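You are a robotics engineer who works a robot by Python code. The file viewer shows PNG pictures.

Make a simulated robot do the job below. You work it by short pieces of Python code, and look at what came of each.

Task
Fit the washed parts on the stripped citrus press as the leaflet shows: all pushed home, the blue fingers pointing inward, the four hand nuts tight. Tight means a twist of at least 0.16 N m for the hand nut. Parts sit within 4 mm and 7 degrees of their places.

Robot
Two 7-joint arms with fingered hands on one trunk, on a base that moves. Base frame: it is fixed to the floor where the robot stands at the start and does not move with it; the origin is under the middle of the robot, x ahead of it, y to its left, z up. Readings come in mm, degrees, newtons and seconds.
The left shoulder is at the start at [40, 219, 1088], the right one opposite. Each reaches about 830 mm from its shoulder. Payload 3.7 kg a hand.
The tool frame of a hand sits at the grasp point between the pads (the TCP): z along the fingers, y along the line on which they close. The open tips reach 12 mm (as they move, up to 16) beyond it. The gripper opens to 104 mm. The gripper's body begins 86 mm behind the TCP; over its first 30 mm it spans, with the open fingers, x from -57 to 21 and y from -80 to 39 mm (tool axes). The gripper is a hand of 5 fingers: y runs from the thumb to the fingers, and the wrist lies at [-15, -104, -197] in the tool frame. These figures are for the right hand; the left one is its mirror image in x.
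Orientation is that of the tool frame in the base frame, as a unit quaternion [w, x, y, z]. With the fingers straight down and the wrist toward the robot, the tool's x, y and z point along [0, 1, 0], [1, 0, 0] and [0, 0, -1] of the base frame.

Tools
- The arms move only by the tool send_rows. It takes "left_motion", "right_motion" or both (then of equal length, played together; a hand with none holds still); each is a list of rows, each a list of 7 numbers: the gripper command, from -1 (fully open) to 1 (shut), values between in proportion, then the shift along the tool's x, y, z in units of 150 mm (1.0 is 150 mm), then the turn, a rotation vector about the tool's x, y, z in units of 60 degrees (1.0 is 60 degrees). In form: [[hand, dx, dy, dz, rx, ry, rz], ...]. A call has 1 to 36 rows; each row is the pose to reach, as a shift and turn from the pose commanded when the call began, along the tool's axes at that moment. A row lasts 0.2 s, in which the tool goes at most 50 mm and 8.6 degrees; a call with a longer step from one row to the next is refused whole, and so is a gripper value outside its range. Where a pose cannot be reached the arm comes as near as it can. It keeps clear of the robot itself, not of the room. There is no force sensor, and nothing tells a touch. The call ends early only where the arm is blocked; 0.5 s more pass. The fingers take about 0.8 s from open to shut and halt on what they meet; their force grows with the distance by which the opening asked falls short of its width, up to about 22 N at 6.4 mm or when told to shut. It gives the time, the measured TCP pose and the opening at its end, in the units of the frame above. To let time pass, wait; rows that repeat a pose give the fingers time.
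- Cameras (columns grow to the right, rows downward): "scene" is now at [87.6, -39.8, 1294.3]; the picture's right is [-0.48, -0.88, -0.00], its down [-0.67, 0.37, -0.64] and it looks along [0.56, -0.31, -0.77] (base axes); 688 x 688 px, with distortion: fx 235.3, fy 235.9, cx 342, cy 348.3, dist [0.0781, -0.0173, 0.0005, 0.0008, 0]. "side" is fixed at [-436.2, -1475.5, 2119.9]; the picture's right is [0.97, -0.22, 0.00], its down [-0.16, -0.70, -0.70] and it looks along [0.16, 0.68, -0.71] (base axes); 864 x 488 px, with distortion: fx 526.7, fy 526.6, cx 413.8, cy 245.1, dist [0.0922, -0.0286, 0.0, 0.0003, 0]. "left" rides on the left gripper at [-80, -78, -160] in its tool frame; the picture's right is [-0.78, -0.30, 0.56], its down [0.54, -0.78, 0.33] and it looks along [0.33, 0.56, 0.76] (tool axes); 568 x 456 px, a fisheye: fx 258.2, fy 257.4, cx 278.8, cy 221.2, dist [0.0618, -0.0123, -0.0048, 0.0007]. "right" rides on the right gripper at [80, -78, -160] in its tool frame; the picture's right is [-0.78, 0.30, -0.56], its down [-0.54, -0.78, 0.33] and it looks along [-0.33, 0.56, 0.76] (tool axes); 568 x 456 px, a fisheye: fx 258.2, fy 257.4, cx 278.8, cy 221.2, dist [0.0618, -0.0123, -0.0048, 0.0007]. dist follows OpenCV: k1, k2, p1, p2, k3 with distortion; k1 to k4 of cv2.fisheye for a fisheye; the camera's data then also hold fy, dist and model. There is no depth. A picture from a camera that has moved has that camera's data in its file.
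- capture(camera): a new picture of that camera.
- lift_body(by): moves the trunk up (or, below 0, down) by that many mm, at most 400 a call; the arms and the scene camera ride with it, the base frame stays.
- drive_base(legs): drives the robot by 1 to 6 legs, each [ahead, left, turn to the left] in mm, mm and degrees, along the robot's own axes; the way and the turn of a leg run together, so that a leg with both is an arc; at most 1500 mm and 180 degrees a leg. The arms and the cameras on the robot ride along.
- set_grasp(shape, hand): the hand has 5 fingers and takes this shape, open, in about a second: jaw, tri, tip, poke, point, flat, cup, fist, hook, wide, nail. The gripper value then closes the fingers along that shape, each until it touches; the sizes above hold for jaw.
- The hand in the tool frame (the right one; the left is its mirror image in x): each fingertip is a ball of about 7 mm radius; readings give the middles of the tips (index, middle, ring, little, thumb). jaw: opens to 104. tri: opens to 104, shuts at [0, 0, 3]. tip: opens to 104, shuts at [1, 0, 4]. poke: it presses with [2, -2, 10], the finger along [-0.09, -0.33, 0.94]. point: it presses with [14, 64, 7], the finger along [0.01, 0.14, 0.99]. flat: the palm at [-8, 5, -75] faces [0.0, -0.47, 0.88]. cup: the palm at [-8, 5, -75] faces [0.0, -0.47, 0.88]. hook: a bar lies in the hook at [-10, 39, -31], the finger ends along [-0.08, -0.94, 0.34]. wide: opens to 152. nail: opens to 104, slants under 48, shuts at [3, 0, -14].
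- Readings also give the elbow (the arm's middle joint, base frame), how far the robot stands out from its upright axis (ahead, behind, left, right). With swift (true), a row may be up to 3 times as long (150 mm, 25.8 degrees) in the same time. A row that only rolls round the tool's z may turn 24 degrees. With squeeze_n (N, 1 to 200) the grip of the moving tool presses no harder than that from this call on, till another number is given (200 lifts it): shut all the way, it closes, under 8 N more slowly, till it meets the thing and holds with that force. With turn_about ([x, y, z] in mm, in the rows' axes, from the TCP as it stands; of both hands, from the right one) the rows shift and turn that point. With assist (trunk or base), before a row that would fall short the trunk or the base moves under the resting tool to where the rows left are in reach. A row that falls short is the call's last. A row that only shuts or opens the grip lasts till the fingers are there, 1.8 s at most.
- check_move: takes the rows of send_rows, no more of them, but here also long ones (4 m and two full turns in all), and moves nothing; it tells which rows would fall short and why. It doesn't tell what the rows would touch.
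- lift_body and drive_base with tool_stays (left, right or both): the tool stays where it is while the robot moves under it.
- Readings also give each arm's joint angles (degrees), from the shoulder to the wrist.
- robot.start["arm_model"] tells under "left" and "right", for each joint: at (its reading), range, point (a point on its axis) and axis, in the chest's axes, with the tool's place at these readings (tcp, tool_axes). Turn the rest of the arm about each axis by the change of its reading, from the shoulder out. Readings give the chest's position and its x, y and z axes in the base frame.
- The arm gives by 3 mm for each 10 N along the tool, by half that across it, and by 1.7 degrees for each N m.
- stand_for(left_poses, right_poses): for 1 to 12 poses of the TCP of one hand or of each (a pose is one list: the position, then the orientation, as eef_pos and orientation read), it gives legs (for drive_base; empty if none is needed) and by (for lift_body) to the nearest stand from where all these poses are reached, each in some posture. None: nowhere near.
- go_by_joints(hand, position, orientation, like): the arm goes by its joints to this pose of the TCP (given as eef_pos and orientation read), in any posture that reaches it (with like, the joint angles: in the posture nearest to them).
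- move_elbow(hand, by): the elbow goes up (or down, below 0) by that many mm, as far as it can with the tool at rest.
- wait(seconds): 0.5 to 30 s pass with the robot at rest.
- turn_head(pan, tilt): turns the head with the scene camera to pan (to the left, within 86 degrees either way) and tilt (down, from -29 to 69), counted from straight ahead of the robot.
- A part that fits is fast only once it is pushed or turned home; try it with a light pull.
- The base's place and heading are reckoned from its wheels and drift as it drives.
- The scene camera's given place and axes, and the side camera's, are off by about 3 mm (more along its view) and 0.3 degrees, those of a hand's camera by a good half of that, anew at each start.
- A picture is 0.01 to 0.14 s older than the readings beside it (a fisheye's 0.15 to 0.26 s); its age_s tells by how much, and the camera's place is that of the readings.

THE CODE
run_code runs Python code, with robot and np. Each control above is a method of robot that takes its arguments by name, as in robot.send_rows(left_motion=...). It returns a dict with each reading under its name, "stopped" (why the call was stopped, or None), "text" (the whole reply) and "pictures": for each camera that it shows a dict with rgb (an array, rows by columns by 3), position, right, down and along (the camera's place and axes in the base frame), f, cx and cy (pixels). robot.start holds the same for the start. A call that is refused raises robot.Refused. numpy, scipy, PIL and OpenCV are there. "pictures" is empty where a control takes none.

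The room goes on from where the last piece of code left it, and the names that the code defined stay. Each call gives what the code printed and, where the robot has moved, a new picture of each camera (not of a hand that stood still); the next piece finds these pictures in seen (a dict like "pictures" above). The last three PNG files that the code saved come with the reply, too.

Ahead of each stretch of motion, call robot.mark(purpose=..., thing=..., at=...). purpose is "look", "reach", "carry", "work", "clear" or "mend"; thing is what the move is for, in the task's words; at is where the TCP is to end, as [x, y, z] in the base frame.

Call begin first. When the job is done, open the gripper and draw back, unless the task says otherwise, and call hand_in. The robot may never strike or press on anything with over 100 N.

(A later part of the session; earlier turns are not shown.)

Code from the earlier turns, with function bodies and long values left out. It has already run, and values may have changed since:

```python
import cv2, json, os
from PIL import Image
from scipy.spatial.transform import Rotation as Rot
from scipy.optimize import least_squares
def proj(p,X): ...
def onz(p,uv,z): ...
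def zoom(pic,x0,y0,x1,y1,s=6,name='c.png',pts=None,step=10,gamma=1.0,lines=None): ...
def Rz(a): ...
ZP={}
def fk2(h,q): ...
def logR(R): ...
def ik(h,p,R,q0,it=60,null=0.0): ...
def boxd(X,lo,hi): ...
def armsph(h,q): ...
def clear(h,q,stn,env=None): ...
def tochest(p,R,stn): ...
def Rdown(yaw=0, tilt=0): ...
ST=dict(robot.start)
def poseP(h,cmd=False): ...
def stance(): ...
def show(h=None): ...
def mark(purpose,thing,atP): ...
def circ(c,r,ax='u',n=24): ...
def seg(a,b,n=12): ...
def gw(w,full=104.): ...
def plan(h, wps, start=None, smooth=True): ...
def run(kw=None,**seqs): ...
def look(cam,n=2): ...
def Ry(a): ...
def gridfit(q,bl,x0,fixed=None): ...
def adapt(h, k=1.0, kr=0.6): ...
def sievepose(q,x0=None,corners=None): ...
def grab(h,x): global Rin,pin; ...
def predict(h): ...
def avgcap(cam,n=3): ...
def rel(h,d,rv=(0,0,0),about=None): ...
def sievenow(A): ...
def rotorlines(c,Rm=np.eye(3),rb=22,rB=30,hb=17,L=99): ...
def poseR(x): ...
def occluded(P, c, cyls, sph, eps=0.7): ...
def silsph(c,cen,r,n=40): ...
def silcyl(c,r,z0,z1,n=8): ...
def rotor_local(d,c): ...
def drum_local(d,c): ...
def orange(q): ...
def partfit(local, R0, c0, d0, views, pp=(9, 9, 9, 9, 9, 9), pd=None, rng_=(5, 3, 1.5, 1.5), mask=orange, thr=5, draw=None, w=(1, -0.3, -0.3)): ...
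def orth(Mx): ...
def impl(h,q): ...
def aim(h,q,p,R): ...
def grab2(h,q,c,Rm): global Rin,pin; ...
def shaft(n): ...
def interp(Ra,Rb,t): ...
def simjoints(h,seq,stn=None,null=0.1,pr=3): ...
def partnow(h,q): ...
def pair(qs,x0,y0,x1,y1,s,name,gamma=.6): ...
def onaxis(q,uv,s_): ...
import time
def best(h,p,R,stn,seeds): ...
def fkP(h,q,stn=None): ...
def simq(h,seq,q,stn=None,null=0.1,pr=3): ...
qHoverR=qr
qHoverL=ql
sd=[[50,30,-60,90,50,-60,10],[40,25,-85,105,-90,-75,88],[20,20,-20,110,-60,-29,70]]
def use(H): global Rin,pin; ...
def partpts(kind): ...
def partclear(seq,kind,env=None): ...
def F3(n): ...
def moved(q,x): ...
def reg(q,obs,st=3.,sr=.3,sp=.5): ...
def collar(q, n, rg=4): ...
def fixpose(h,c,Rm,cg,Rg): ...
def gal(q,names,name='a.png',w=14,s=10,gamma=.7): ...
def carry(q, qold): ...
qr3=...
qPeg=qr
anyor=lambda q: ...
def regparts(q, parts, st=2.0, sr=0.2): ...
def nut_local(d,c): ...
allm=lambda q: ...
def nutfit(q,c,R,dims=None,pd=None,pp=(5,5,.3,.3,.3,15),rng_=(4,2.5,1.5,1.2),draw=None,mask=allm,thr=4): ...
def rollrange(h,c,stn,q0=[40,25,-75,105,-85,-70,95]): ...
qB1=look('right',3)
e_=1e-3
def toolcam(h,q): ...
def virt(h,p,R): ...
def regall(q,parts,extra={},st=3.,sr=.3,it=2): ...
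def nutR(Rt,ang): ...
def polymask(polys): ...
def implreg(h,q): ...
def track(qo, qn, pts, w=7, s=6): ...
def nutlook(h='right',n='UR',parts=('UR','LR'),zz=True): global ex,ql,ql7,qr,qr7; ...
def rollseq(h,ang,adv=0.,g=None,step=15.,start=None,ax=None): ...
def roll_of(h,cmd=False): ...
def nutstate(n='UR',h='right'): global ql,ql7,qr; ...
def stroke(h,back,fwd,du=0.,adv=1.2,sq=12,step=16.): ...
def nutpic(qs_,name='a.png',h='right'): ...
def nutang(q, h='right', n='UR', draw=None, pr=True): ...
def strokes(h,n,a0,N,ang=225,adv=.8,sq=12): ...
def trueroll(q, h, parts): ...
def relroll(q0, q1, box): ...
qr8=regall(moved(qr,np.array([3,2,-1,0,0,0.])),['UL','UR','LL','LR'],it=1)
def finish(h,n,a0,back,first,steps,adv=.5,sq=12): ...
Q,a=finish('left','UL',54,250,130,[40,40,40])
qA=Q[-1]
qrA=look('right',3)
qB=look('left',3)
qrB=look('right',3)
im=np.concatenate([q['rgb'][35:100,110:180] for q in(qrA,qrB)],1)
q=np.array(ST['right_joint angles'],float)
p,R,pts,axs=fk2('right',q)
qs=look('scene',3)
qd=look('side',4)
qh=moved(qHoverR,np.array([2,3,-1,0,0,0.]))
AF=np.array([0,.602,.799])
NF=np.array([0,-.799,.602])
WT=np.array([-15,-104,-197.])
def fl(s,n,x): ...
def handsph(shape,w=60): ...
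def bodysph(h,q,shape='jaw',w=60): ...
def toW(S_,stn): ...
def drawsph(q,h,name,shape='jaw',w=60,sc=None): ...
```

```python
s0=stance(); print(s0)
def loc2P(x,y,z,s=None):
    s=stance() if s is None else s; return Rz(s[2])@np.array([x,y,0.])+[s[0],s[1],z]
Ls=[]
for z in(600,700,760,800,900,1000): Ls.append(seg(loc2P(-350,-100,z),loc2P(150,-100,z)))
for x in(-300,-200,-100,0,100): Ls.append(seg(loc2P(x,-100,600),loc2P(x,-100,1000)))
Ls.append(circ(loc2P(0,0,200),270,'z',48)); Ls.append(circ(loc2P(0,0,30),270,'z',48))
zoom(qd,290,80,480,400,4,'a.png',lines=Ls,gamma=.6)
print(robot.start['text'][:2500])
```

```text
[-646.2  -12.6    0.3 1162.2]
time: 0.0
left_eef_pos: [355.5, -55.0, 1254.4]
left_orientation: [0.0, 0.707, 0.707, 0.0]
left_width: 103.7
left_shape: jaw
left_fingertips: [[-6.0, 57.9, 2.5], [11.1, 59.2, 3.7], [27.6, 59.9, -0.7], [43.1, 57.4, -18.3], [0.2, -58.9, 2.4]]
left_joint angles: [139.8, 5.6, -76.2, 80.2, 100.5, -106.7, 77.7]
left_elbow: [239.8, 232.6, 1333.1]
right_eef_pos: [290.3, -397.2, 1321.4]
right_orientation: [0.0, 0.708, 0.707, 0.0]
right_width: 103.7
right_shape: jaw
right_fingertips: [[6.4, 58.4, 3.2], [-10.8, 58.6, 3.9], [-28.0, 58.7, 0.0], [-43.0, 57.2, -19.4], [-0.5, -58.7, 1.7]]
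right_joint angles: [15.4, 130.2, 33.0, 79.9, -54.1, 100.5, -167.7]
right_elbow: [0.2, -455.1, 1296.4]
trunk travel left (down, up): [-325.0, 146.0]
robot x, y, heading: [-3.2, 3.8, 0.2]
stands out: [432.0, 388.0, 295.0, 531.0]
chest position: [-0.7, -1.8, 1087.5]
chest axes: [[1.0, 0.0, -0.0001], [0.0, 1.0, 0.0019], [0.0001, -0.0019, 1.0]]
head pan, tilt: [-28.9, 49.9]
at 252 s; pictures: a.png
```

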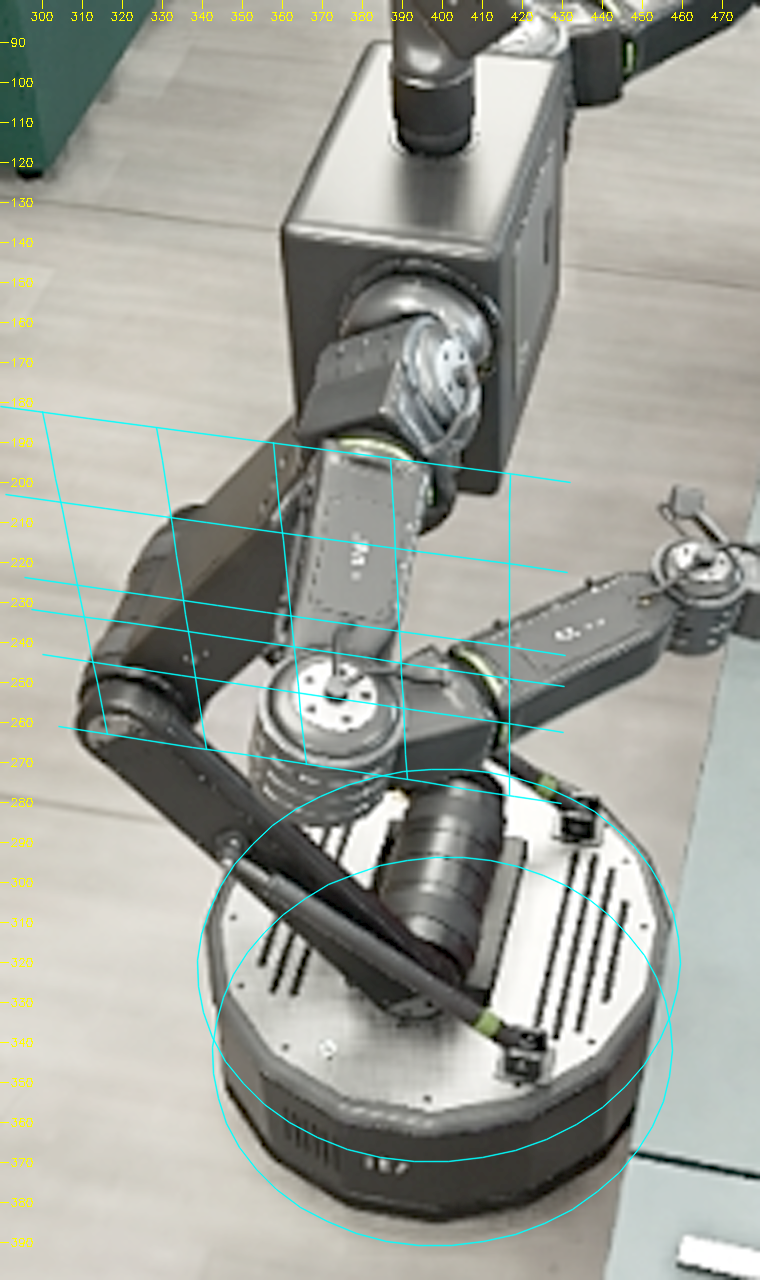

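```python
from scipy.optimize import minimize
def handsph(shape,w=60):
    S_=[(*fl(s,0,0),r) for s,r in((35,34),(55,35),(75,32),(95,29))]
    S_+=[(*fl(s,-22,x),17) for s in(150,178) for x in(-24,0,22)]+[(*fl(122,-14,x),19) for x in(-16,14)]+[(*fl(125,5,15),20)]
    S_+=[(84,-83,-168,22)]+[(*fl(40,-5,x),10) for x in(45,65)]+[(*fl(18,0,85),12)]
    if shape=='jaw':
        y=w/2+7.5; S_+=[(0,-y-6,-15,9),(0,-y-10,-35,10),(2,-40,-62,17),(4,-32,-90,18)]
        for x,dz in((6,0),(-11,0),(-28,-4),(-44,-17)): S_+=[(x,y+9,-10+dz,8),(x,y+17,-28+dz,9),(x,35+y*.3,-55+dz*.5,10)]
        S_+=[(-28,y,0,7.5),(-43,y,-13,7.5),(6,y,4,7.5),(-11,y,4,7.5),(0,-y,3,7.5)]
    else:
        for x,dz in((-11,0),(-28,-2),(-46,-10)): S_+=[(x,26,-42+dz,11),(x,15,-23+dz,11),(x,-8,-33+dz,10)]
        S_+=[(10,-22,-42,11),(10,-34,-68,17),(8,-34,-95,18),(12,45,-55,10),(13,57,-33,9),(14,61,-15,8),(14,63,0,7)]
    return np.array(S_)
def bodysph(h,q,shape='jaw',w=60):
    p,R,pts,axs=fk2(h,q); S_=[(*(pts[2]+(pts[3]-pts[2])*t),46) for t in np.linspace(0,1,5)]+[(*(pts[3]+s*18*axs[3]),50) for s in(-1,1)]
    S_+=[(*(pts[3]+(pts[5]-pts[3])*t),r) for t,r in((.2,46),(.35,46),(.5,44),(.62,42),(.74,41),(.86,38))]+[(*(pts[5]+s*20*axs[5]),37) for s in(-1,1)]
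    Hs=handsph(shape,w)*[1 if h=='right' else -1,1,1,1]
    return np.r_[np.array(S_),np.c_[Hs[:,:3]@R.T+p,Hs[:,3]]]
GAP={'counter':((-360,-2000,760),(322,2000,799.3)),'wall':((322,-2000,700),(355,2000,1203)),'body':((3,-190,849),(201,190,1225)),'lid':((-9,-198,1223),(206,198,1269)),'plate':((-131,-199,790),(201,199,848)),
 'front':((-126,-175,915),(3,175,1178)),'blue2':((150,-567,790),(222,-530,860))}
def dists(h,q,stn,shape,w=60,skip=1,env=None):
    S_=toW(bodysph(h,q,shape,w),stn); out={}
    for k,b in (env or GAP).items():
        d=boxd(S_[:,:3],*b)-S_[:,3]
        out[k]=d[:len(d)-skip] if k=='counter' else d
    return out
def rep(h,q,stn,shape,w=60,skip=1): return {k:(round(d.min()),int(d.argmin())) for k,d in dists(h,q,stn,shape,w,skip).items() if d.min()<60}
TIP=np.array([14,63,0.])
def optdrag(tip,stn,q0):
    rg=ZP['right'][4]
    def con(x):
        D=dists('right',x[:7],stn,'point'); c=D.pop('counter'); return np.concatenate([c[-4-1:]-x[7]+14,c[:-5]-x[7]+6]+[d-x[7] for d in D.values()])
    def eq(x):
        p,R=fkP('right',x[:7],stn); return p+R@TIP-tip
    r=minimize(lambda x:-x[7],np.r_[q0,0],method='SLSQP',bounds=[(a+12,b-12) for a,b in rg]+[(-60,40)],constraints=[{'type':'ineq','fun':con},{'type':'eq','fun':eq}],options={'maxiter':80})
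    return r.x[7],r.x[:7],np.abs(eq(r.x)).max(),con(r.x).min()
stn=np.array([-400,-235,30,1165.]); t=time.time(); SOL=[]
for rollx in(0,90,180,270):
    a=np.array([0,np.cos(np.radians(35)),-np.sin(np.radians(35))]); x0=np.array([-1.,0,0]); Q_=Rot.from_rotvec(a*np.radians(rollx)).as_matrix(); x_=Q_@x0
    R=np.stack([x_,np.cross(a,x_),a],1)@np.stack([[1,0,0],-NF,AF],1).T
    p=np.array([258,-25,828])-R@TIP
    for sd_ in([70,40,-60,50,90,-60,0],[70,40,-60,50,-90,60,0],[70,40,-60,50,90,-60,120],[70,40,-60,50,90,-60,-120]):
        q,e=ik('right',*tochest(p,R,stn),sd_,60,.1)
        if e<5:
            m,q2,ee,cm=optdrag(np.array([258,-25,828.]),stn,q); p2,R2=fkP('right',q2,stn)
            print(rollx,round(m,1),np.round(q2),round(ee,1),round(cm,1),'flange',np.round(R2@AF,2).tolist(),'x',np.round(R2[:,0],2).tolist(),rep('right',q2,stn,'point')); SOL.append((m,q2))
print(time.time()-t)
```

```text
0 8.0 [ 39.  24. -24.  48. 108. -47. -84.] 0.0 0.0 flange [0.21, 0.93, -0.3] x [-0.97, 0.23, 0.02] {'counter': (2, 41), 'wall': (8, 38), 'body': (8, 28), 'plate': (14, 43)}
0 8.0 [ 43.  29. -40.  48. -55.  41.  92.] 0.0 -0.0 flange [0.21, 0.93, -0.3] x [-0.97, 0.23, 0.02] {'counter': (2, 41), 'wall': (8, 39), 'body': (8, 28), 'plate': (14, 43)}
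0 8.0 [ 39.  24. -23.  48. 107. -47. -84.] 0.0 -0.0 flange [0.21, 0.93, -0.3] x [-0.97, 0.23, 0.02] {'counter': (2, 41), 'wall': (8, 38), 'body': (8, 28), 'plate': (14, 43)}
0 8.0 [ 39.  24. -25.  48. 109. -46. -84.] 0.0 0.0 flange [0.21, 0.93, -0.3] x [-0.97, 0.23, 0.02] {'counter': (2, 41), 'wall': (8, 39), 'body': (8, 28), 'plate': (14, 43)}
90 13.4 [ 66.  32. -82.  42. 137. -55.  18.] 0.4 -0.1 flange [-0.12, 0.79, -0.6] x [0.16, 0.61, 0.77] {'counter': (8, 39), 'wall': (13, 14), 'body': (14, 41), 'plate': (14, 37)}
90 13.3 [  62.   32.  -71.   42.  -52.   57. -160.] 0.0 -0.0 flange [-0.11, 0.8, -0.59] x [0.16, 0.6, 0.78] {'counter': (7, 39), 'wall': (13, 13), 'body': (13, 41), 'plate': (13, 37)}
90 13.3 [ 63.  32. -73.  42. 129. -57.  20.] 0.3 0.0 flange [-0.11, 0.8, -0.6] x [0.16, 0.61, 0.78] {'counter': (7, 39), 'wall': (13, 14), 'body': (13, 41), 'plate': (13, 37)}
90 13.4 [ 67.  32. -82.  42. 137. -55.  18.] 0.2 -0.0 flange [-0.12, 0.79, -0.61] x [0.16, 0.62, 0.77] {'counter': (9, 39), 'wall': (13, 14), 'body': (14, 41), 'plate': (14, 37)}
180 -17.4 [ 50.  34. -49.  65.  97. -48. 121.] 0.0 -0.0 flange [0.04, 0.83, -0.56] x [1.0, -0.02, 0.05] {'counter': (22, 46), 'wall': (-17, 28), 'body': (-17, 19), 'plate': (-1, 22)}
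180 -17.4 [ 53.  36. -56.  65. -77.  45. -60.] 0.0 -0.0 flange [0.04, 0.83, -0.56] x [1.0, -0.02, 0.05] {'counter': (22, 46), 'wall': (-17, 28), 'body': (-17, 40), 'plate': (-1, 22)}
180 -17.4 [ 49.  34. -47.  65.  96. -49. 121.] 0.0 -0.0 flange [0.04, 0.83, -0.56] x [1.0, -0.02, 0.05] {'counter': (22, 46), 'wall': (-17, 28), 'body': (-17, 40), 'plate': (-1, 22)}
270 20.5 [  43.   22.  -18.   50.   95.  -56. -160.] 0.0 -0.0 flange [0.12, 0.93, -0.34] x [-0.16, -0.32, -0.93] {'counter': (14, 28), 'wall': (20, 37), 'body': (20, 16), 'plate': (23, 44)}
270 20.5 [ 49.  31. -44.  50. -59.  46.  16.] 0.0 -0.0 flange [0.12, 0.93, -0.34] x [-0.16, -0.32, -0.93] {'counter': (14, 28), 'wall': (20, 37), 'body': (20, 16), 'plate': (23, 44)}
270 20.5 [  43.   22.  -18.   50.   95.  -56. -160.] 0.0 -0.0 flange [0.12, 0.93, -0.34] x [-0.16, -0.32, -0.93] {'counter': (14, 28), 'wall': (20, 41), 'body': (20, 16), 'plate': (23, 44)}
11.164594411849976
at 252 s; pictures: none, as the robot has not moved
```

```python
N3=np.array([268.4,-162.5,821.])
def Rlean(psi,lean,tilt=0): return Rdown(psi,tilt)@Ry(lean)
print(np.round(Rlean(90,10),2))
res=[]
for psi in(50,60,70,80,90,100):
  for lean in(0,-6,-12,-18):
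    for tilt in(0,):
        R=Rlean(psi,lean,tilt); p=N3-[0,0,9]-R@np.array([-2.6,-1.3,4]); q,e=ik('right',*tochest(p,R,stn),[70,40,-70,50,120,-60,-30],60,.1)
        D=dists('right',q,stn,'jaw',52,skip=3); m=min(d.min() for k,d in D.items() if k!='counter'); res.append((m,psi,lean,tilt,np.round(q),round(e,1),rep('right',q,stn,'jaw',52,3)))
for r in sorted(res,key=lambda a:-a[0])[:12]: print(round(r[0],1),*r[1:])
for r in res:
    if r[2]==0: print(round(r[0],1),*r[1:])
```

```text
[[-1.   0.  -0.2]
 [ 0.   1.   0. ]
 [ 0.2  0.  -1. ]]
16.6 100 -12 0 [ 60.  40. -62.  58.  96. -57. -71.] 0.0 {'counter': (14, 48), 'wall': (17, 14), 'body': (21, 21), 'plate': (34, 38)}
12.1 90 -18 0 [ 61.  46. -71.  71.  86. -42. -50.] 0.0 {'counter': (15, 36), 'wall': (13, 49), 'body': (12, 21), 'plate': (30, 24)}
11.8 100 -18 0 [ 59.  44. -64.  66.  94. -50. -69.] 0.0 {'counter': (15, 36), 'wall': (19, 49), 'body': (12, 21), 'plate': (27, 24)}
10.1 90 -12 0 [ 61.  43. -67.  65.  92. -49. -55.] 0.0 {'counter': (14, 48), 'wall': (10, 49), 'body': (21, 21), 'plate': (37, 24)}
7.7 90 -6 0 [ 62.  40. -64.  57.  95. -56. -58.] 0.0 {'counter': (12, 48), 'wall': (8, 45), 'body': (31, 21), 'plate': (44, 24)}
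4.5 80 -12 0 [ 63.  45. -73.  70.  84. -43. -36.] 0.0 {'counter': (14, 48), 'wall': (4, 45), 'body': (10, 28), 'plate': (34, 34)}
3.2 80 -18 0 [ 64.  47. -77.  76.  74. -38. -28.] 0.0 {'counter': (15, 36), 'wall': (7, 49), 'body': (3, 17), 'plate': (27, 34)}
0.1 80 -6 0 [ 62.  42. -69.  63.  90. -49. -42.] 0.0 {'counter': (12, 48), 'wall': (0, 46), 'body': (13, 28), 'plate': (40, 34)}
-2.3 100 -6 0 [ 62.  36. -60.  48.  98. -64. -73.] 0.0 {'counter': (12, 48), 'wall': (-2, 14), 'body': (30, 24), 'plate': (38, 37)}
-5.2 80 0 0 [ 62.  39. -65.  55.  95. -55. -47.] 0.0 {'counter': (9, 48), 'wall': (-5, 47), 'body': (16, 28), 'plate': (47, 34)}
-5.2 90 0 0 [ 63.  35. -61.  47.  98. -63. -62.] 0.0 {'counter': (9, 48), 'wall': (-5, 14), 'body': (32, 28), 'plate': (50, 37)}
-8.3 70 -6 0 [ 64.  45. -75.  69.  82. -44. -23.] 0.0 {'counter': (12, 48), 'wall': (-7, 46), 'body': (-8, 28), 'plate': (35, 34)}
-42.6 50 0 0 [ 67.  46. -81.  72.  71. -42.  10.] 0.0 {'counter': (9, 48), 'wall': (-20, 46), 'body': (-43, 28), 'plate': (28, 33)}
-22.0 60 0 0 [ 65.  45. -76.  68.  82. -43. -11.] 0.0 {'counter': (9, 48), 'wall': (-17, 46), 'body': (-22, 28), 'plate': (34, 33)}
-12.0 70 0 0 [ 63.  42. -70.  62.  90. -48. -30.] 0.0 {'counter': (9, 48), 'wall': (-12, 46), 'body': (-2, 28), 'plate': (41, 33)}
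-5.2 80 0 0 [ 62.  39. -65.  55.  95. -55. -47.] 0.0 {'counter': (9, 48), 'wall': (-5, 47), 'body': (16, 28), 'plate': (47, 34)}
-5.2 90 0 0 [ 63.  35. -61.  47.  98. -63. -62.] 0.0 {'counter': (9, 48), 'wall': (-5, 14), 'body': (32, 28), 'plate': (50, 37)}
-20.7 100 0 0 [ 65.  30. -59.  36. 100. -72. -77.] 0.0 {'counter': (9, 48), 'wall': (-21, 14), 'body': (37, 24), 'plate': (41, 37)}
at 252 s; pictures: none, as the robot has not moved
```

```python
zoom(qB1,25,65,120,155,11,'a.png',gamma=.7,step=5); zoom(qHoverL,235,350,320,430,12,'b.png',gamma=.7,step=5); zoom(qr8,0,260,85,335,12,'c.png',gamma=.7,step=5)
```

```text
at 252 s; pictures: a.png, b.png, c.png
```

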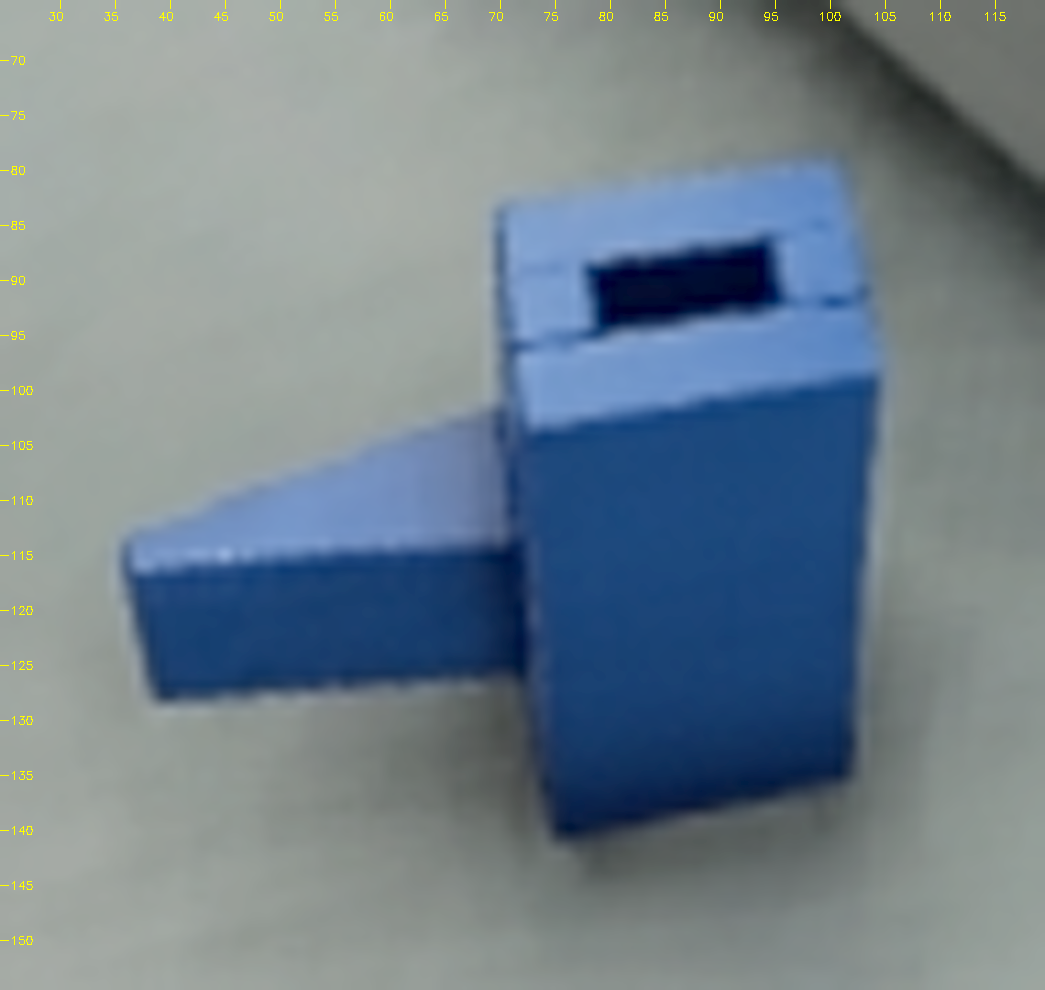

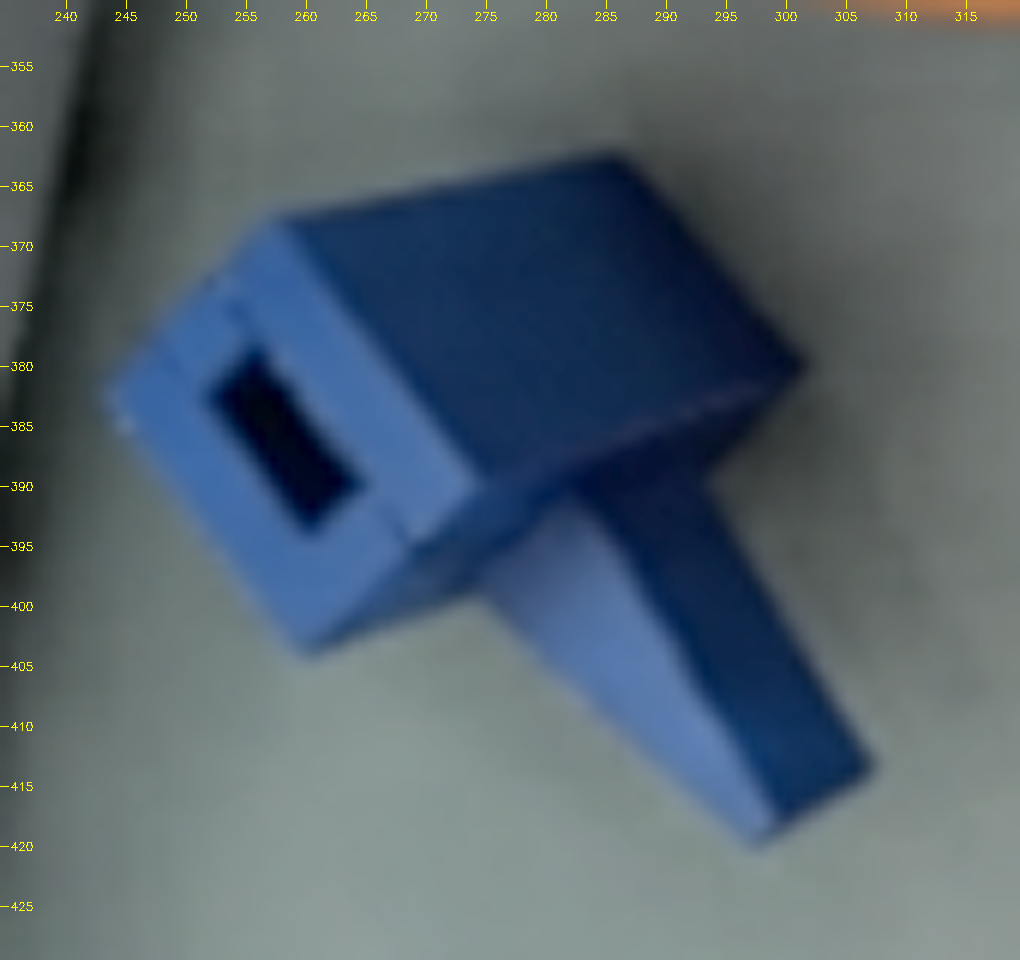

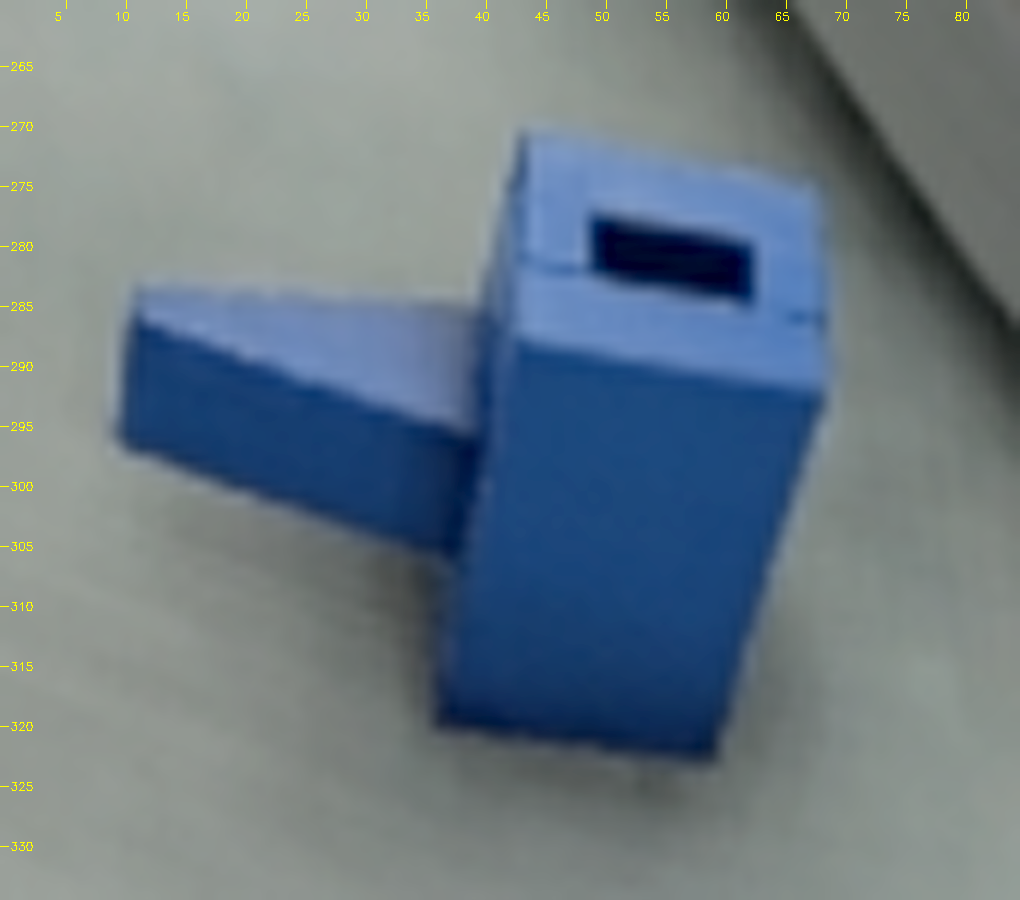

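```python
def bpts(d):
    a,b,H,sx,sy,Lf,wr,wt,z1,z2=d; o={}
    for i,s1 in(('+',1),('-',-1)):
        for j,s2 in(('+',1),('-',-1)): o['t'+i+j]=(s1*a,s2*b,0); o['b'+i+j]=(s1*a,s2*b,-H); o['s'+i+j]=(s1*sx,s2*sy,0)
        o['ft'+i]=(Lf,s1*wt,-z1); o['fb'+i]=(Lf,s1*wt,-z2); o['rt'+i]=(a,s1*wr,-z1); o['rb'+i]=(a,s1*wr,-z2)
    return {k:np.array(v,float) for k,v in o.items()}
OB=[(moved(qB1,np.array([3,3,0,0,0,0.])),{'t+-':(70,83),'t--':(101,78.7),'t-+':(104.6,98.6),'t++':(72.7,103.7),'b++':(75,140.8),'b-+':(102.2,135.2),'s+-':(77.8,88.5),'s--':(94.8,86),'s-+':(95.8,92),'s++':(78.8,94.7),'ft-':(35.8,113.3),'ft+':(36.5,116.5),'fb+':(38.6,128.3)}),
(qHoverL,{'t-+':(257.3,367),'t++':(275.3,389.8),'t+-':(260.2,404.6),'t--':(243,382),'b-+':(286,362),'b++':(301.7,379.7),'s-+':(255.8,378.2),'s++':(265,389.7),'s+-':(260.3,394.2),'s--':(251.5,382.3),'ft+':(299.5,418.5),'ft-':(297,420.3),'fb+':(307.7,413.3),'rt+':(281.5,390.5),'rt-':(274.3,398.8)}),
(qr8,{'t+-':(42.8,270.3),'t--':(68,274.8),'t-+':(68.7,292.4),'t++':(42.3,288),'b++':(35.7,320),'b-+':(59.2,323),'s+-':(48.7,277.3),'s--':(62.4,279.8),'s-+':(62.5,285),'s++':(48.6,282.3),'ft-':(10.8,283.2),'ft+':(10.6,286),'fb+':(9.3,296.4)})]
def f(x):
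    B=bpts(x[3:13]); c=np.array([x[0],x[1],799.3+x[5]]); r=[]
    for i,(q,o) in enumerate(OB): r.append(((proj(moved(q,np.r_[x[13+3*i:16+3*i],0,0,0]),np.array([B[k] for k in o])@Rz(x[2]).T+c)-np.array(list(o.values())))/.4).ravel())
    return np.concatenate(r+[x[13:]/2.])
s=least_squares(f,np.r_[-207,-45,165,16,14,60,8,4,55,8,2,20,40,np.zeros(9)],loss='soft_l1'); x=s.x; DB=x[3:13]; cB1=np.array([x[0],x[1],799.3+x[5]]); aB1=x[2]
print(cB1,aB1,DB,x[13:],np.abs(s.fun).mean()*.4)
zoom(qPeg,10,65,65,155,10,'a.png',gamma=.6,step=5); zoom(qPeg,225,345,310,400,12,'b.png',gamma=.6,step=5); zoom(Q[-1],480,295,545,360,14,'c.png',gamma=.6,step=5)
```

```text
[-205.8  -44.1  858.2] 151.13936902738695 [16.  14.2 58.9  8.5  4.2 53.   7.   2.1 20.5 38.9] [ 0.4 -1.1 -1.3 -0.3  0.9  0.7 -0.1  0.2  0.1] 0.210996256590067
at 252 s; pictures: a.png, b.png, c.png
```

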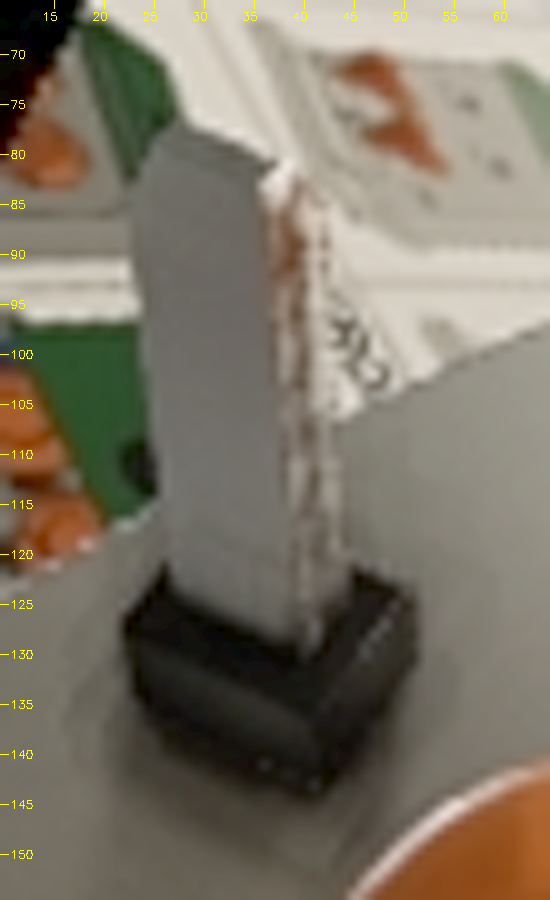

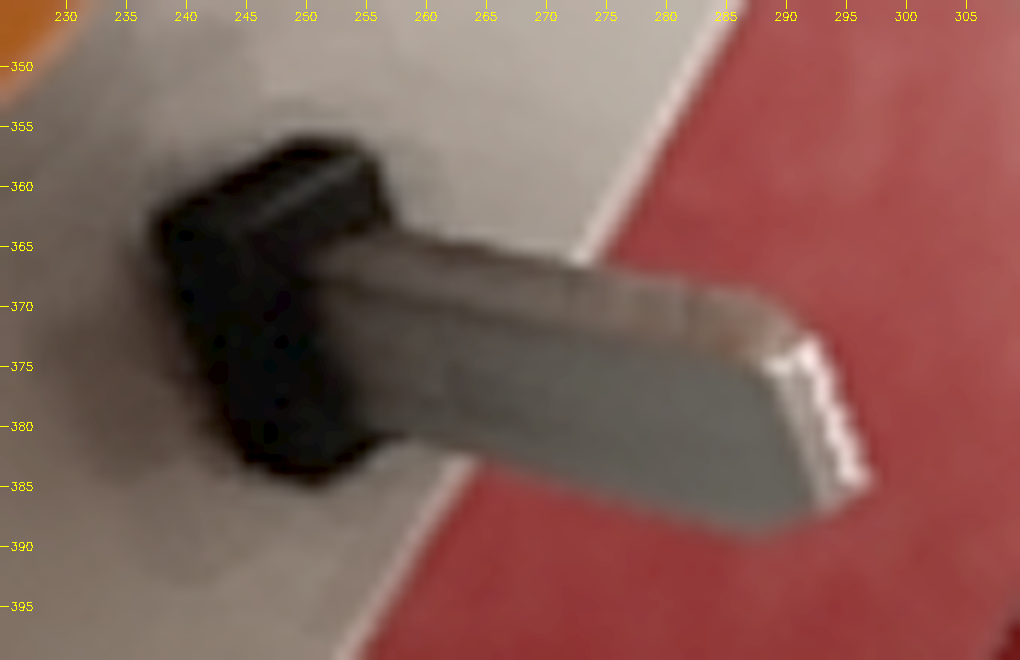

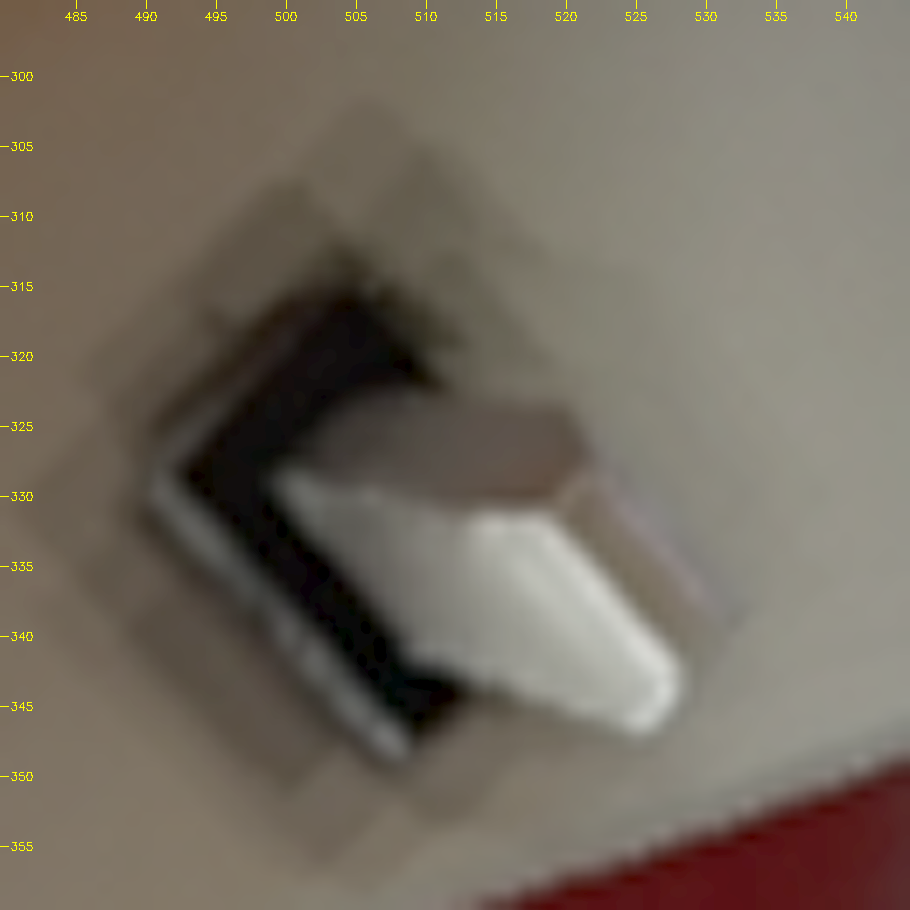

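```python
def pegR(side,ang=30.):
    # frame of the fitted blue finger: z out of the press, x along the finger (inward and up)
    s=1 if side=='L' else -1; x=np.array([0,-s*np.cos(np.radians(ang)),np.sin(np.radians(ang))]); z=np.array([-1.,0,0]); return np.stack([x,np.cross(z,x),z],1)
def peglines(side,ang=30.,c=None):
    R=pegR(side,ang); c=F3('peg'+side+'t')*[0,1,1] if c is None else c; Ls=[]
    def rc(a,b,z): return np.array([(a,b,z),(a,-b,z),(-a,-b,z),(-a,b,z),(a,b,z)])@R.T+c
    A,B,C=rc(8,3.7,7),rc(8,3.7,62),rc(6,2,69)
    return [A,B,C,rc(14,10,7)]+[np.array([A[i],B[i],C[i]]) for i in range(4)]
qP=regall(carry(qPeg,qr3),['LL','LR'],it=1); qP2=regall(moved(Q[-1],np.array([1,1,0,0,0,0.])),['UL','LL','LR'],it=1)
zoom(qP,10,65,65,155,10,'a.png',gamma=.6,step=5,lines=peglines('L')); zoom(qP,225,345,310,400,12,'b.png',gamma=.6,step=5,lines=peglines('R')); zoom(qP2,480,295,545,360,14,'c.png',gamma=.6,step=5,lines=peglines('L'))
```

```text
reg [ 0.7  0.6 -0.1] [-0.07, 0.01, -0.02] res [[-0.0, 0.0], [0.0, -0.0]]
reg [1.1 0.9 0.4] [-0.17, 0.0, 0.0] res [[0.1, -0.1], [0.1, 0.1], [-0.2, 0.0]]
at 252 s; pictures: a.png, b.png, c.png
```

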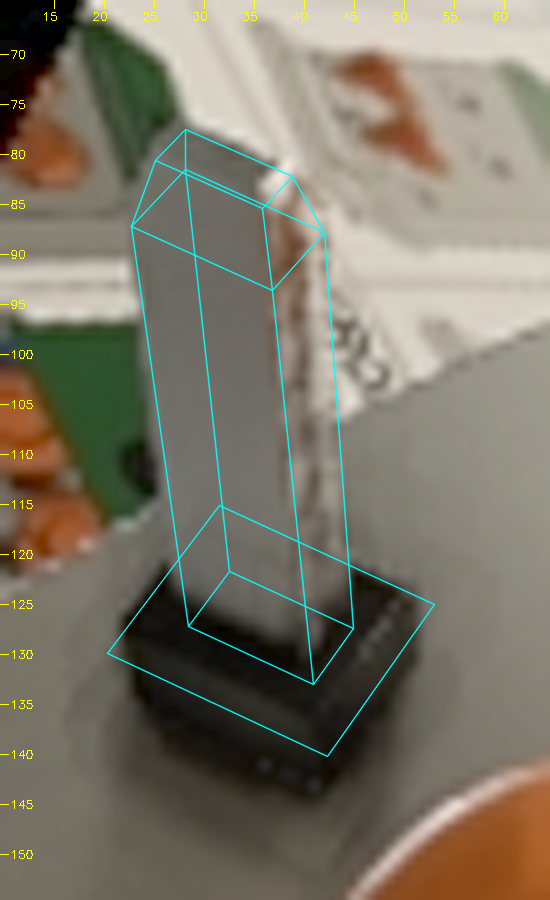

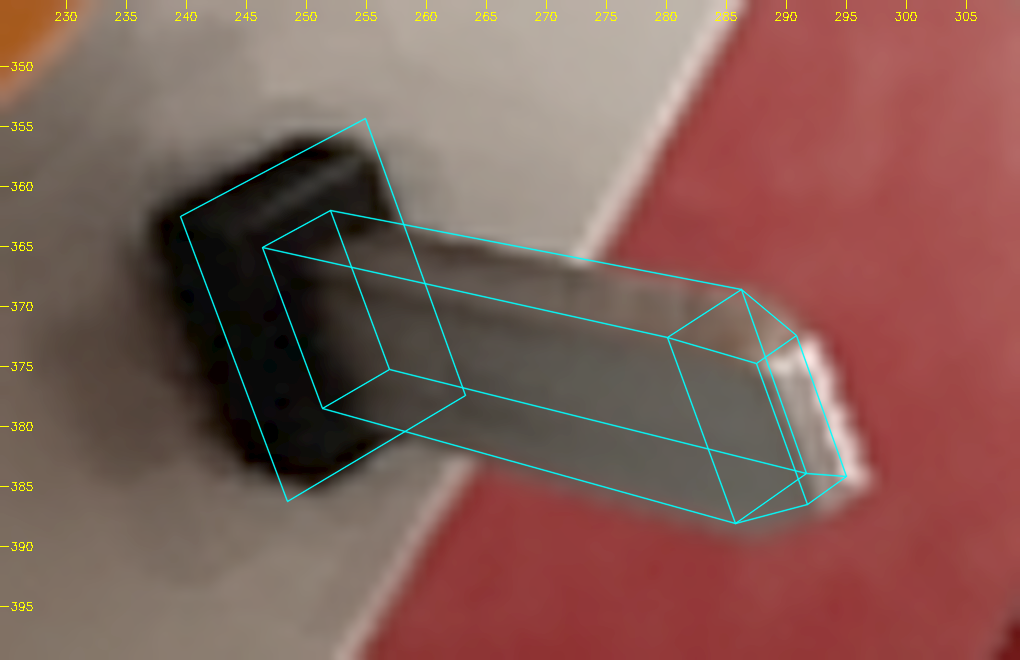

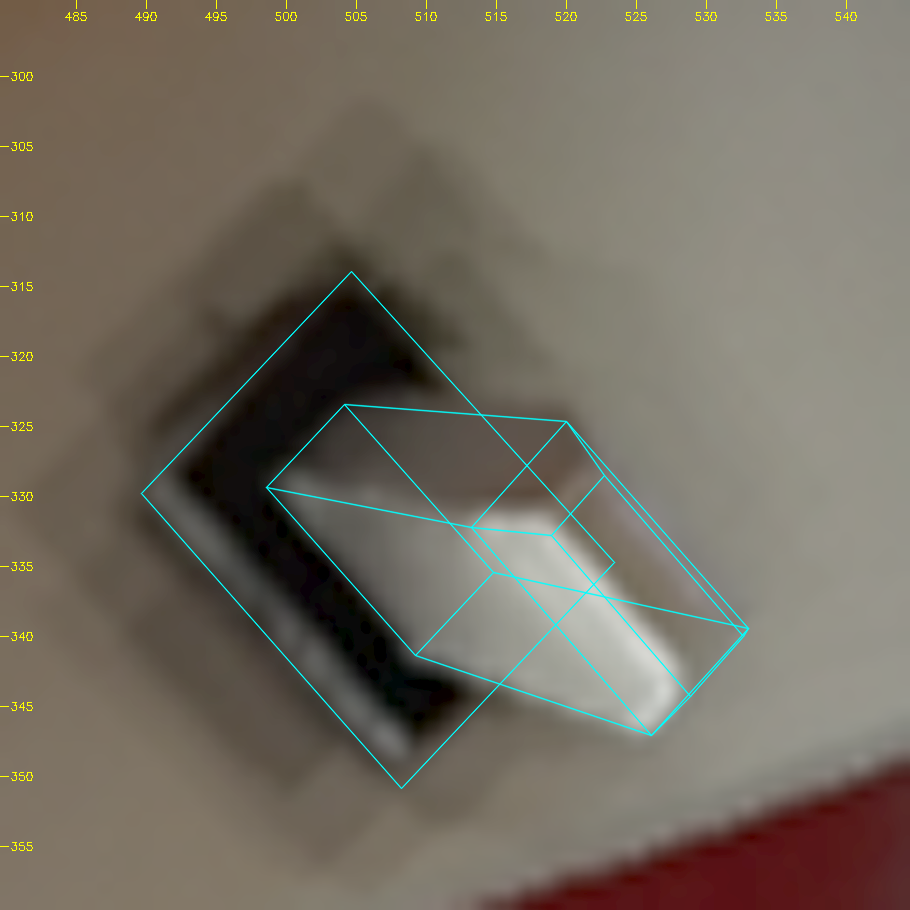

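```python
ENV2={'counter':GAP['counter'],'body':GAP['body'],'plate':GAP['plate'],'tub':((-118,-128,848),(3,128,897)),'drums':((-82,-144,1046),(3,144,1178)),'rot':((-82,-152,919),(3,152,1054))}
for n in('UL','UR','LL','LR'): c=shaft(n); ENV2[n]=(c+[-126,-23,-23],c+[-80,23,23])
def simfull(h,seq,shape='jaw',w=60,stn=None,q=None,env=None,pr=3,skip=3):
    stn=stance() if stn is None else stn; q=np.array(ST[h+'_joint angles'] if q is None else q,float)
    for i,(p,R,g) in enumerate(seq):
        q,e=ik(h,*tochest(p,R,stn),q,14,.1)
        if i%pr==0 or i==len(seq)-1:
            D=dists(h,q,stn,shape,w,skip,env or ENV2); k=sorted(D,key=lambda k:D[k].min())[:2]
            print('  ',i,np.round(p).astype(int).tolist(),np.round(q).astype(int).tolist(),round(e,1),'chest',clear(h,q,stn)[0],[(a,round(D[a].min()),int(D[a].argmin())) for a in k])
    return q
RB1=Rz(aB1); psiB=aB1-270
RgB=Rdown(psiB)@Ry(20); print(np.round(RgB,2))
pgB=cB1+[0,0,-13]-RgB@np.array([2.,-1,4])
p,R=poseP('left',True); g50=gw(52)
Rm_=R@Rot.from_rotvec(.6*logR(R.T@RgB)).as_matrix()
sL=plan('left',[(p+[-50,0,-3],None,None,20),((-235,10,1000),Rm_,g50,35),(pgB+[0,0,50],RgB,None,30)],start=(p,R,gw(60)))
q_=simfull('left',sL+[(pgB,RgB,0)],w=52)
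# the same grasp at the left peg
pinB=RB1.T@(pgB-cB1); RinB=RB1.T@RgB; cP=F3('pegLt')*[0,1,1]
for stn in([-647,-12,0,1163],[-680,60,0,1163]):
    for u in(-150,-69.5):
        pp_=cP+[u,0,0]+pegR('L')@pinB; Rp_=pegR('L')@RinB; b=best('left',pp_,Rp_,np.array(stn,float),sd); print(stn,u,b); simfull('left',[(pp_,Rp_,0)],w=45,stn=np.array(stn,float),q=b[1])
```

```text
[[ 0.8 -0.5  0.3]
 [-0.5 -0.9 -0.2]
 [ 0.3  0.  -0.9]]
   0 [-139, 74, 1107] [94, 54, -98, 134, 6, -44, -14] 0.0 chest 166 [('UL', 4, 52), ('drums', 46, 51)]
   3 [-183, 63, 1088] [92, 54, -94, 141, 16, -49, -18] 0.0 chest 128 [('UL', 44, 52), ('LL', 71, 50)]
   6 [-214, 31, 1035] [94, 49, -94, 137, 44, -47, -24] 0.0 chest 132 [('LL', 72, 52), ('UL', 84, 52)]
   9 [-229, -3, 975] [91, 41, -94, 125, 72, -43, -38] 0.0 chest 163 [('LL', 85, 52), ('LR', 87, 49)]
   12 [-211, -40, 905] [81, 29, -90, 101, 99, -49, -62] 0.0 chest 165 [('UL', 33, 13), ('LL', 59, 13)]
   14 [-209, -43, 848] [72, 27, -89, 95, 96, -48, -67] 0.0 chest 158 [('LL', 26, 13), ('counter', 48, 36)]
[-647, -12, 0, 1163] -150 (14, [8, 11, -40, 102, -97, -75, 115], (67, 'counter', 28))
   0 [-140, 160, 955] [8, 11, -41, 102, -97, -75, 115] 0.0 chest 68 [('tub', 33, 52), ('counter', 36, 14)]
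[-647, -12, 0, 1163] -69.5 (14, [21, 8, -40, 86, -92, -73, 120], (60, 'counter', 28))
   0 [-60, 160, 955] [21, 8, -40, 86, -92, -73, 120] 0.0 chest 61 [('rot', -16, 32), ('LL', 15, 21)]
[-680, 60, 0, 1163] -150 (14, [18, 2, -48, 88, -97, -81, 115], (36, 'counter', 28))
   0 [-140, 160, 955] [18, 2, -48, 88, -97, -81, 115] 0.0 chest 36 [('tub', 33, 52), ('counter', 36, 14)]
[-680, 60, 0, 1163] -69.5 (14, [31, -1, -48, 70, -90, -80, 123], (42, 'counter', 28))
   0 [-60, 160, 955] [31, -1, -48, 70, -90, -80, 123] 0.0 chest 42 [('rot', -16, 32), ('LL', 15, 21)]
at 252 s; pictures: none, as the robot has not moved
```

```python
mark('clear','hand nut',p+[-50,0,0])
run(left=[(p,R,gw(62))])
mark('reach','blue finger',pgB)
run(left=sL); show('left')
ql=look('left',3); qr=look('right',3); qs=look('scene',3)
def blue_local(d,c):
    B=bpts(d); a,b,H,sx,sy,Lf,wr,wt,z1,z2=d; cur=[]
    def E(k1,k2,n=7): p1,p2=B[k1],B[k2]; cur.append(seg(p1+.12*(p2-p1),p1+.88*(p2-p1),n))
    for t in 'tb':
        for k1,k2 in(('++','+-'),('+-','--'),('--','-+'),('-+','++')): E(t+k1,t+k2)
    for k1,k2 in(('++','+-'),('+-','--'),('--','-+'),('-+','++')): E('s'+k1,'s'+k2,4)
    for k in('++','+-','--','-+'): E('t'+k,'b'+k,10)
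    for i in '+-': E('ft'+i,'rt'+i,9); E('fb'+i,'rb'+i,9); E('ft'+i,'fb'+i,5)
    return cur,'blue',d
_occ=occluded
def occluded(P,c,cyls,sph,eps=.7):
    if not isinstance(cyls,str): return _occ(P,c,cyls,sph,eps)
    a,b,H,sx,sy,Lf,wr,wt,z1,z2=sph; t=np.linspace(.001,.4,300)[None,:,None]; X=P[:,None]+(c-P)[:,None]*t; e=.35; x,y,z=X[...,0],np.abs(X[...,1]),X[...,2]
    return (((np.abs(x)<a-e)&(y<b-e)&(z<-e)&(z>-H+e))|((x>a-1)&(x<Lf-e)&(y<wr+(wt-wr)*(x-a)/(Lf-a)-e)&(z<-z1-e)&(z>-z2+e))).any(1)
bluem=lambda q:(q['rgb'][...,2].astype(float)>1.3*q['rgb'][...,0]+6)&(q['rgb'][...,2].astype(float)>1.12*q['rgb'][...,1])
def bluefit(V,c,R,pp=(6,6,6,8,8,8),rng_=(5,3,1.5,1.2),draw=None,w=(-.55,0,1.)):
    c,R,_=partfit(blue_local,R,c,DB,V,pp=pp,rng_=rng_,mask=bluem,thr=3,draw=draw,w=w); return c,R
c_,R_=bluefit([ql],cB1,RB1,pp=(6,6,3,e_,e_,8),draw='a.png'); print(np.degrees(np.arctan2(R_[1,0],R_[0,0])))
qr9=regall(moved(qr,np.array([3,2,-1,0,0,0.])),['UL','UR','LL','LR'],it=1)
zoom(qr9,120,35,270,165,7,'b.png',gamma=.6,pts=[shaft(n)+[-125,0,0] for n in('UL','UR')])
```

```text
left P [-207.5  -43.1  897.2] err [ 1.6  0.3 -1.1] [ 0.1  0.1 -0.3] w 51.4 q [  92.   26. -106.   97.  115.  -39.  -70.] elb [-321.2  331.6 1167.3] (159, 'shL', 25)
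stance [-648.1  -14.5    0.3 1161.4] t 256.2
part c [-204.6  -39.   860.2] axis [-0.0, -0.0, 1.0] x [-0.898, 0.441, -0.0] dims [16.  14.2 58.9  8.5  4.2 53.   7.   2.1 20.5 38.9] n 43 med 0.32
153.83491691780586
reg [ 0.7 -0.   0.1] [0.15, 0.04, -0.04] res [[0.0, -0.1], [0.1, 0.2], [0.0, 0.0], [-0.2, -0.2]]
at 256 s; pictures: scene, left, side, a.png, b.png
```

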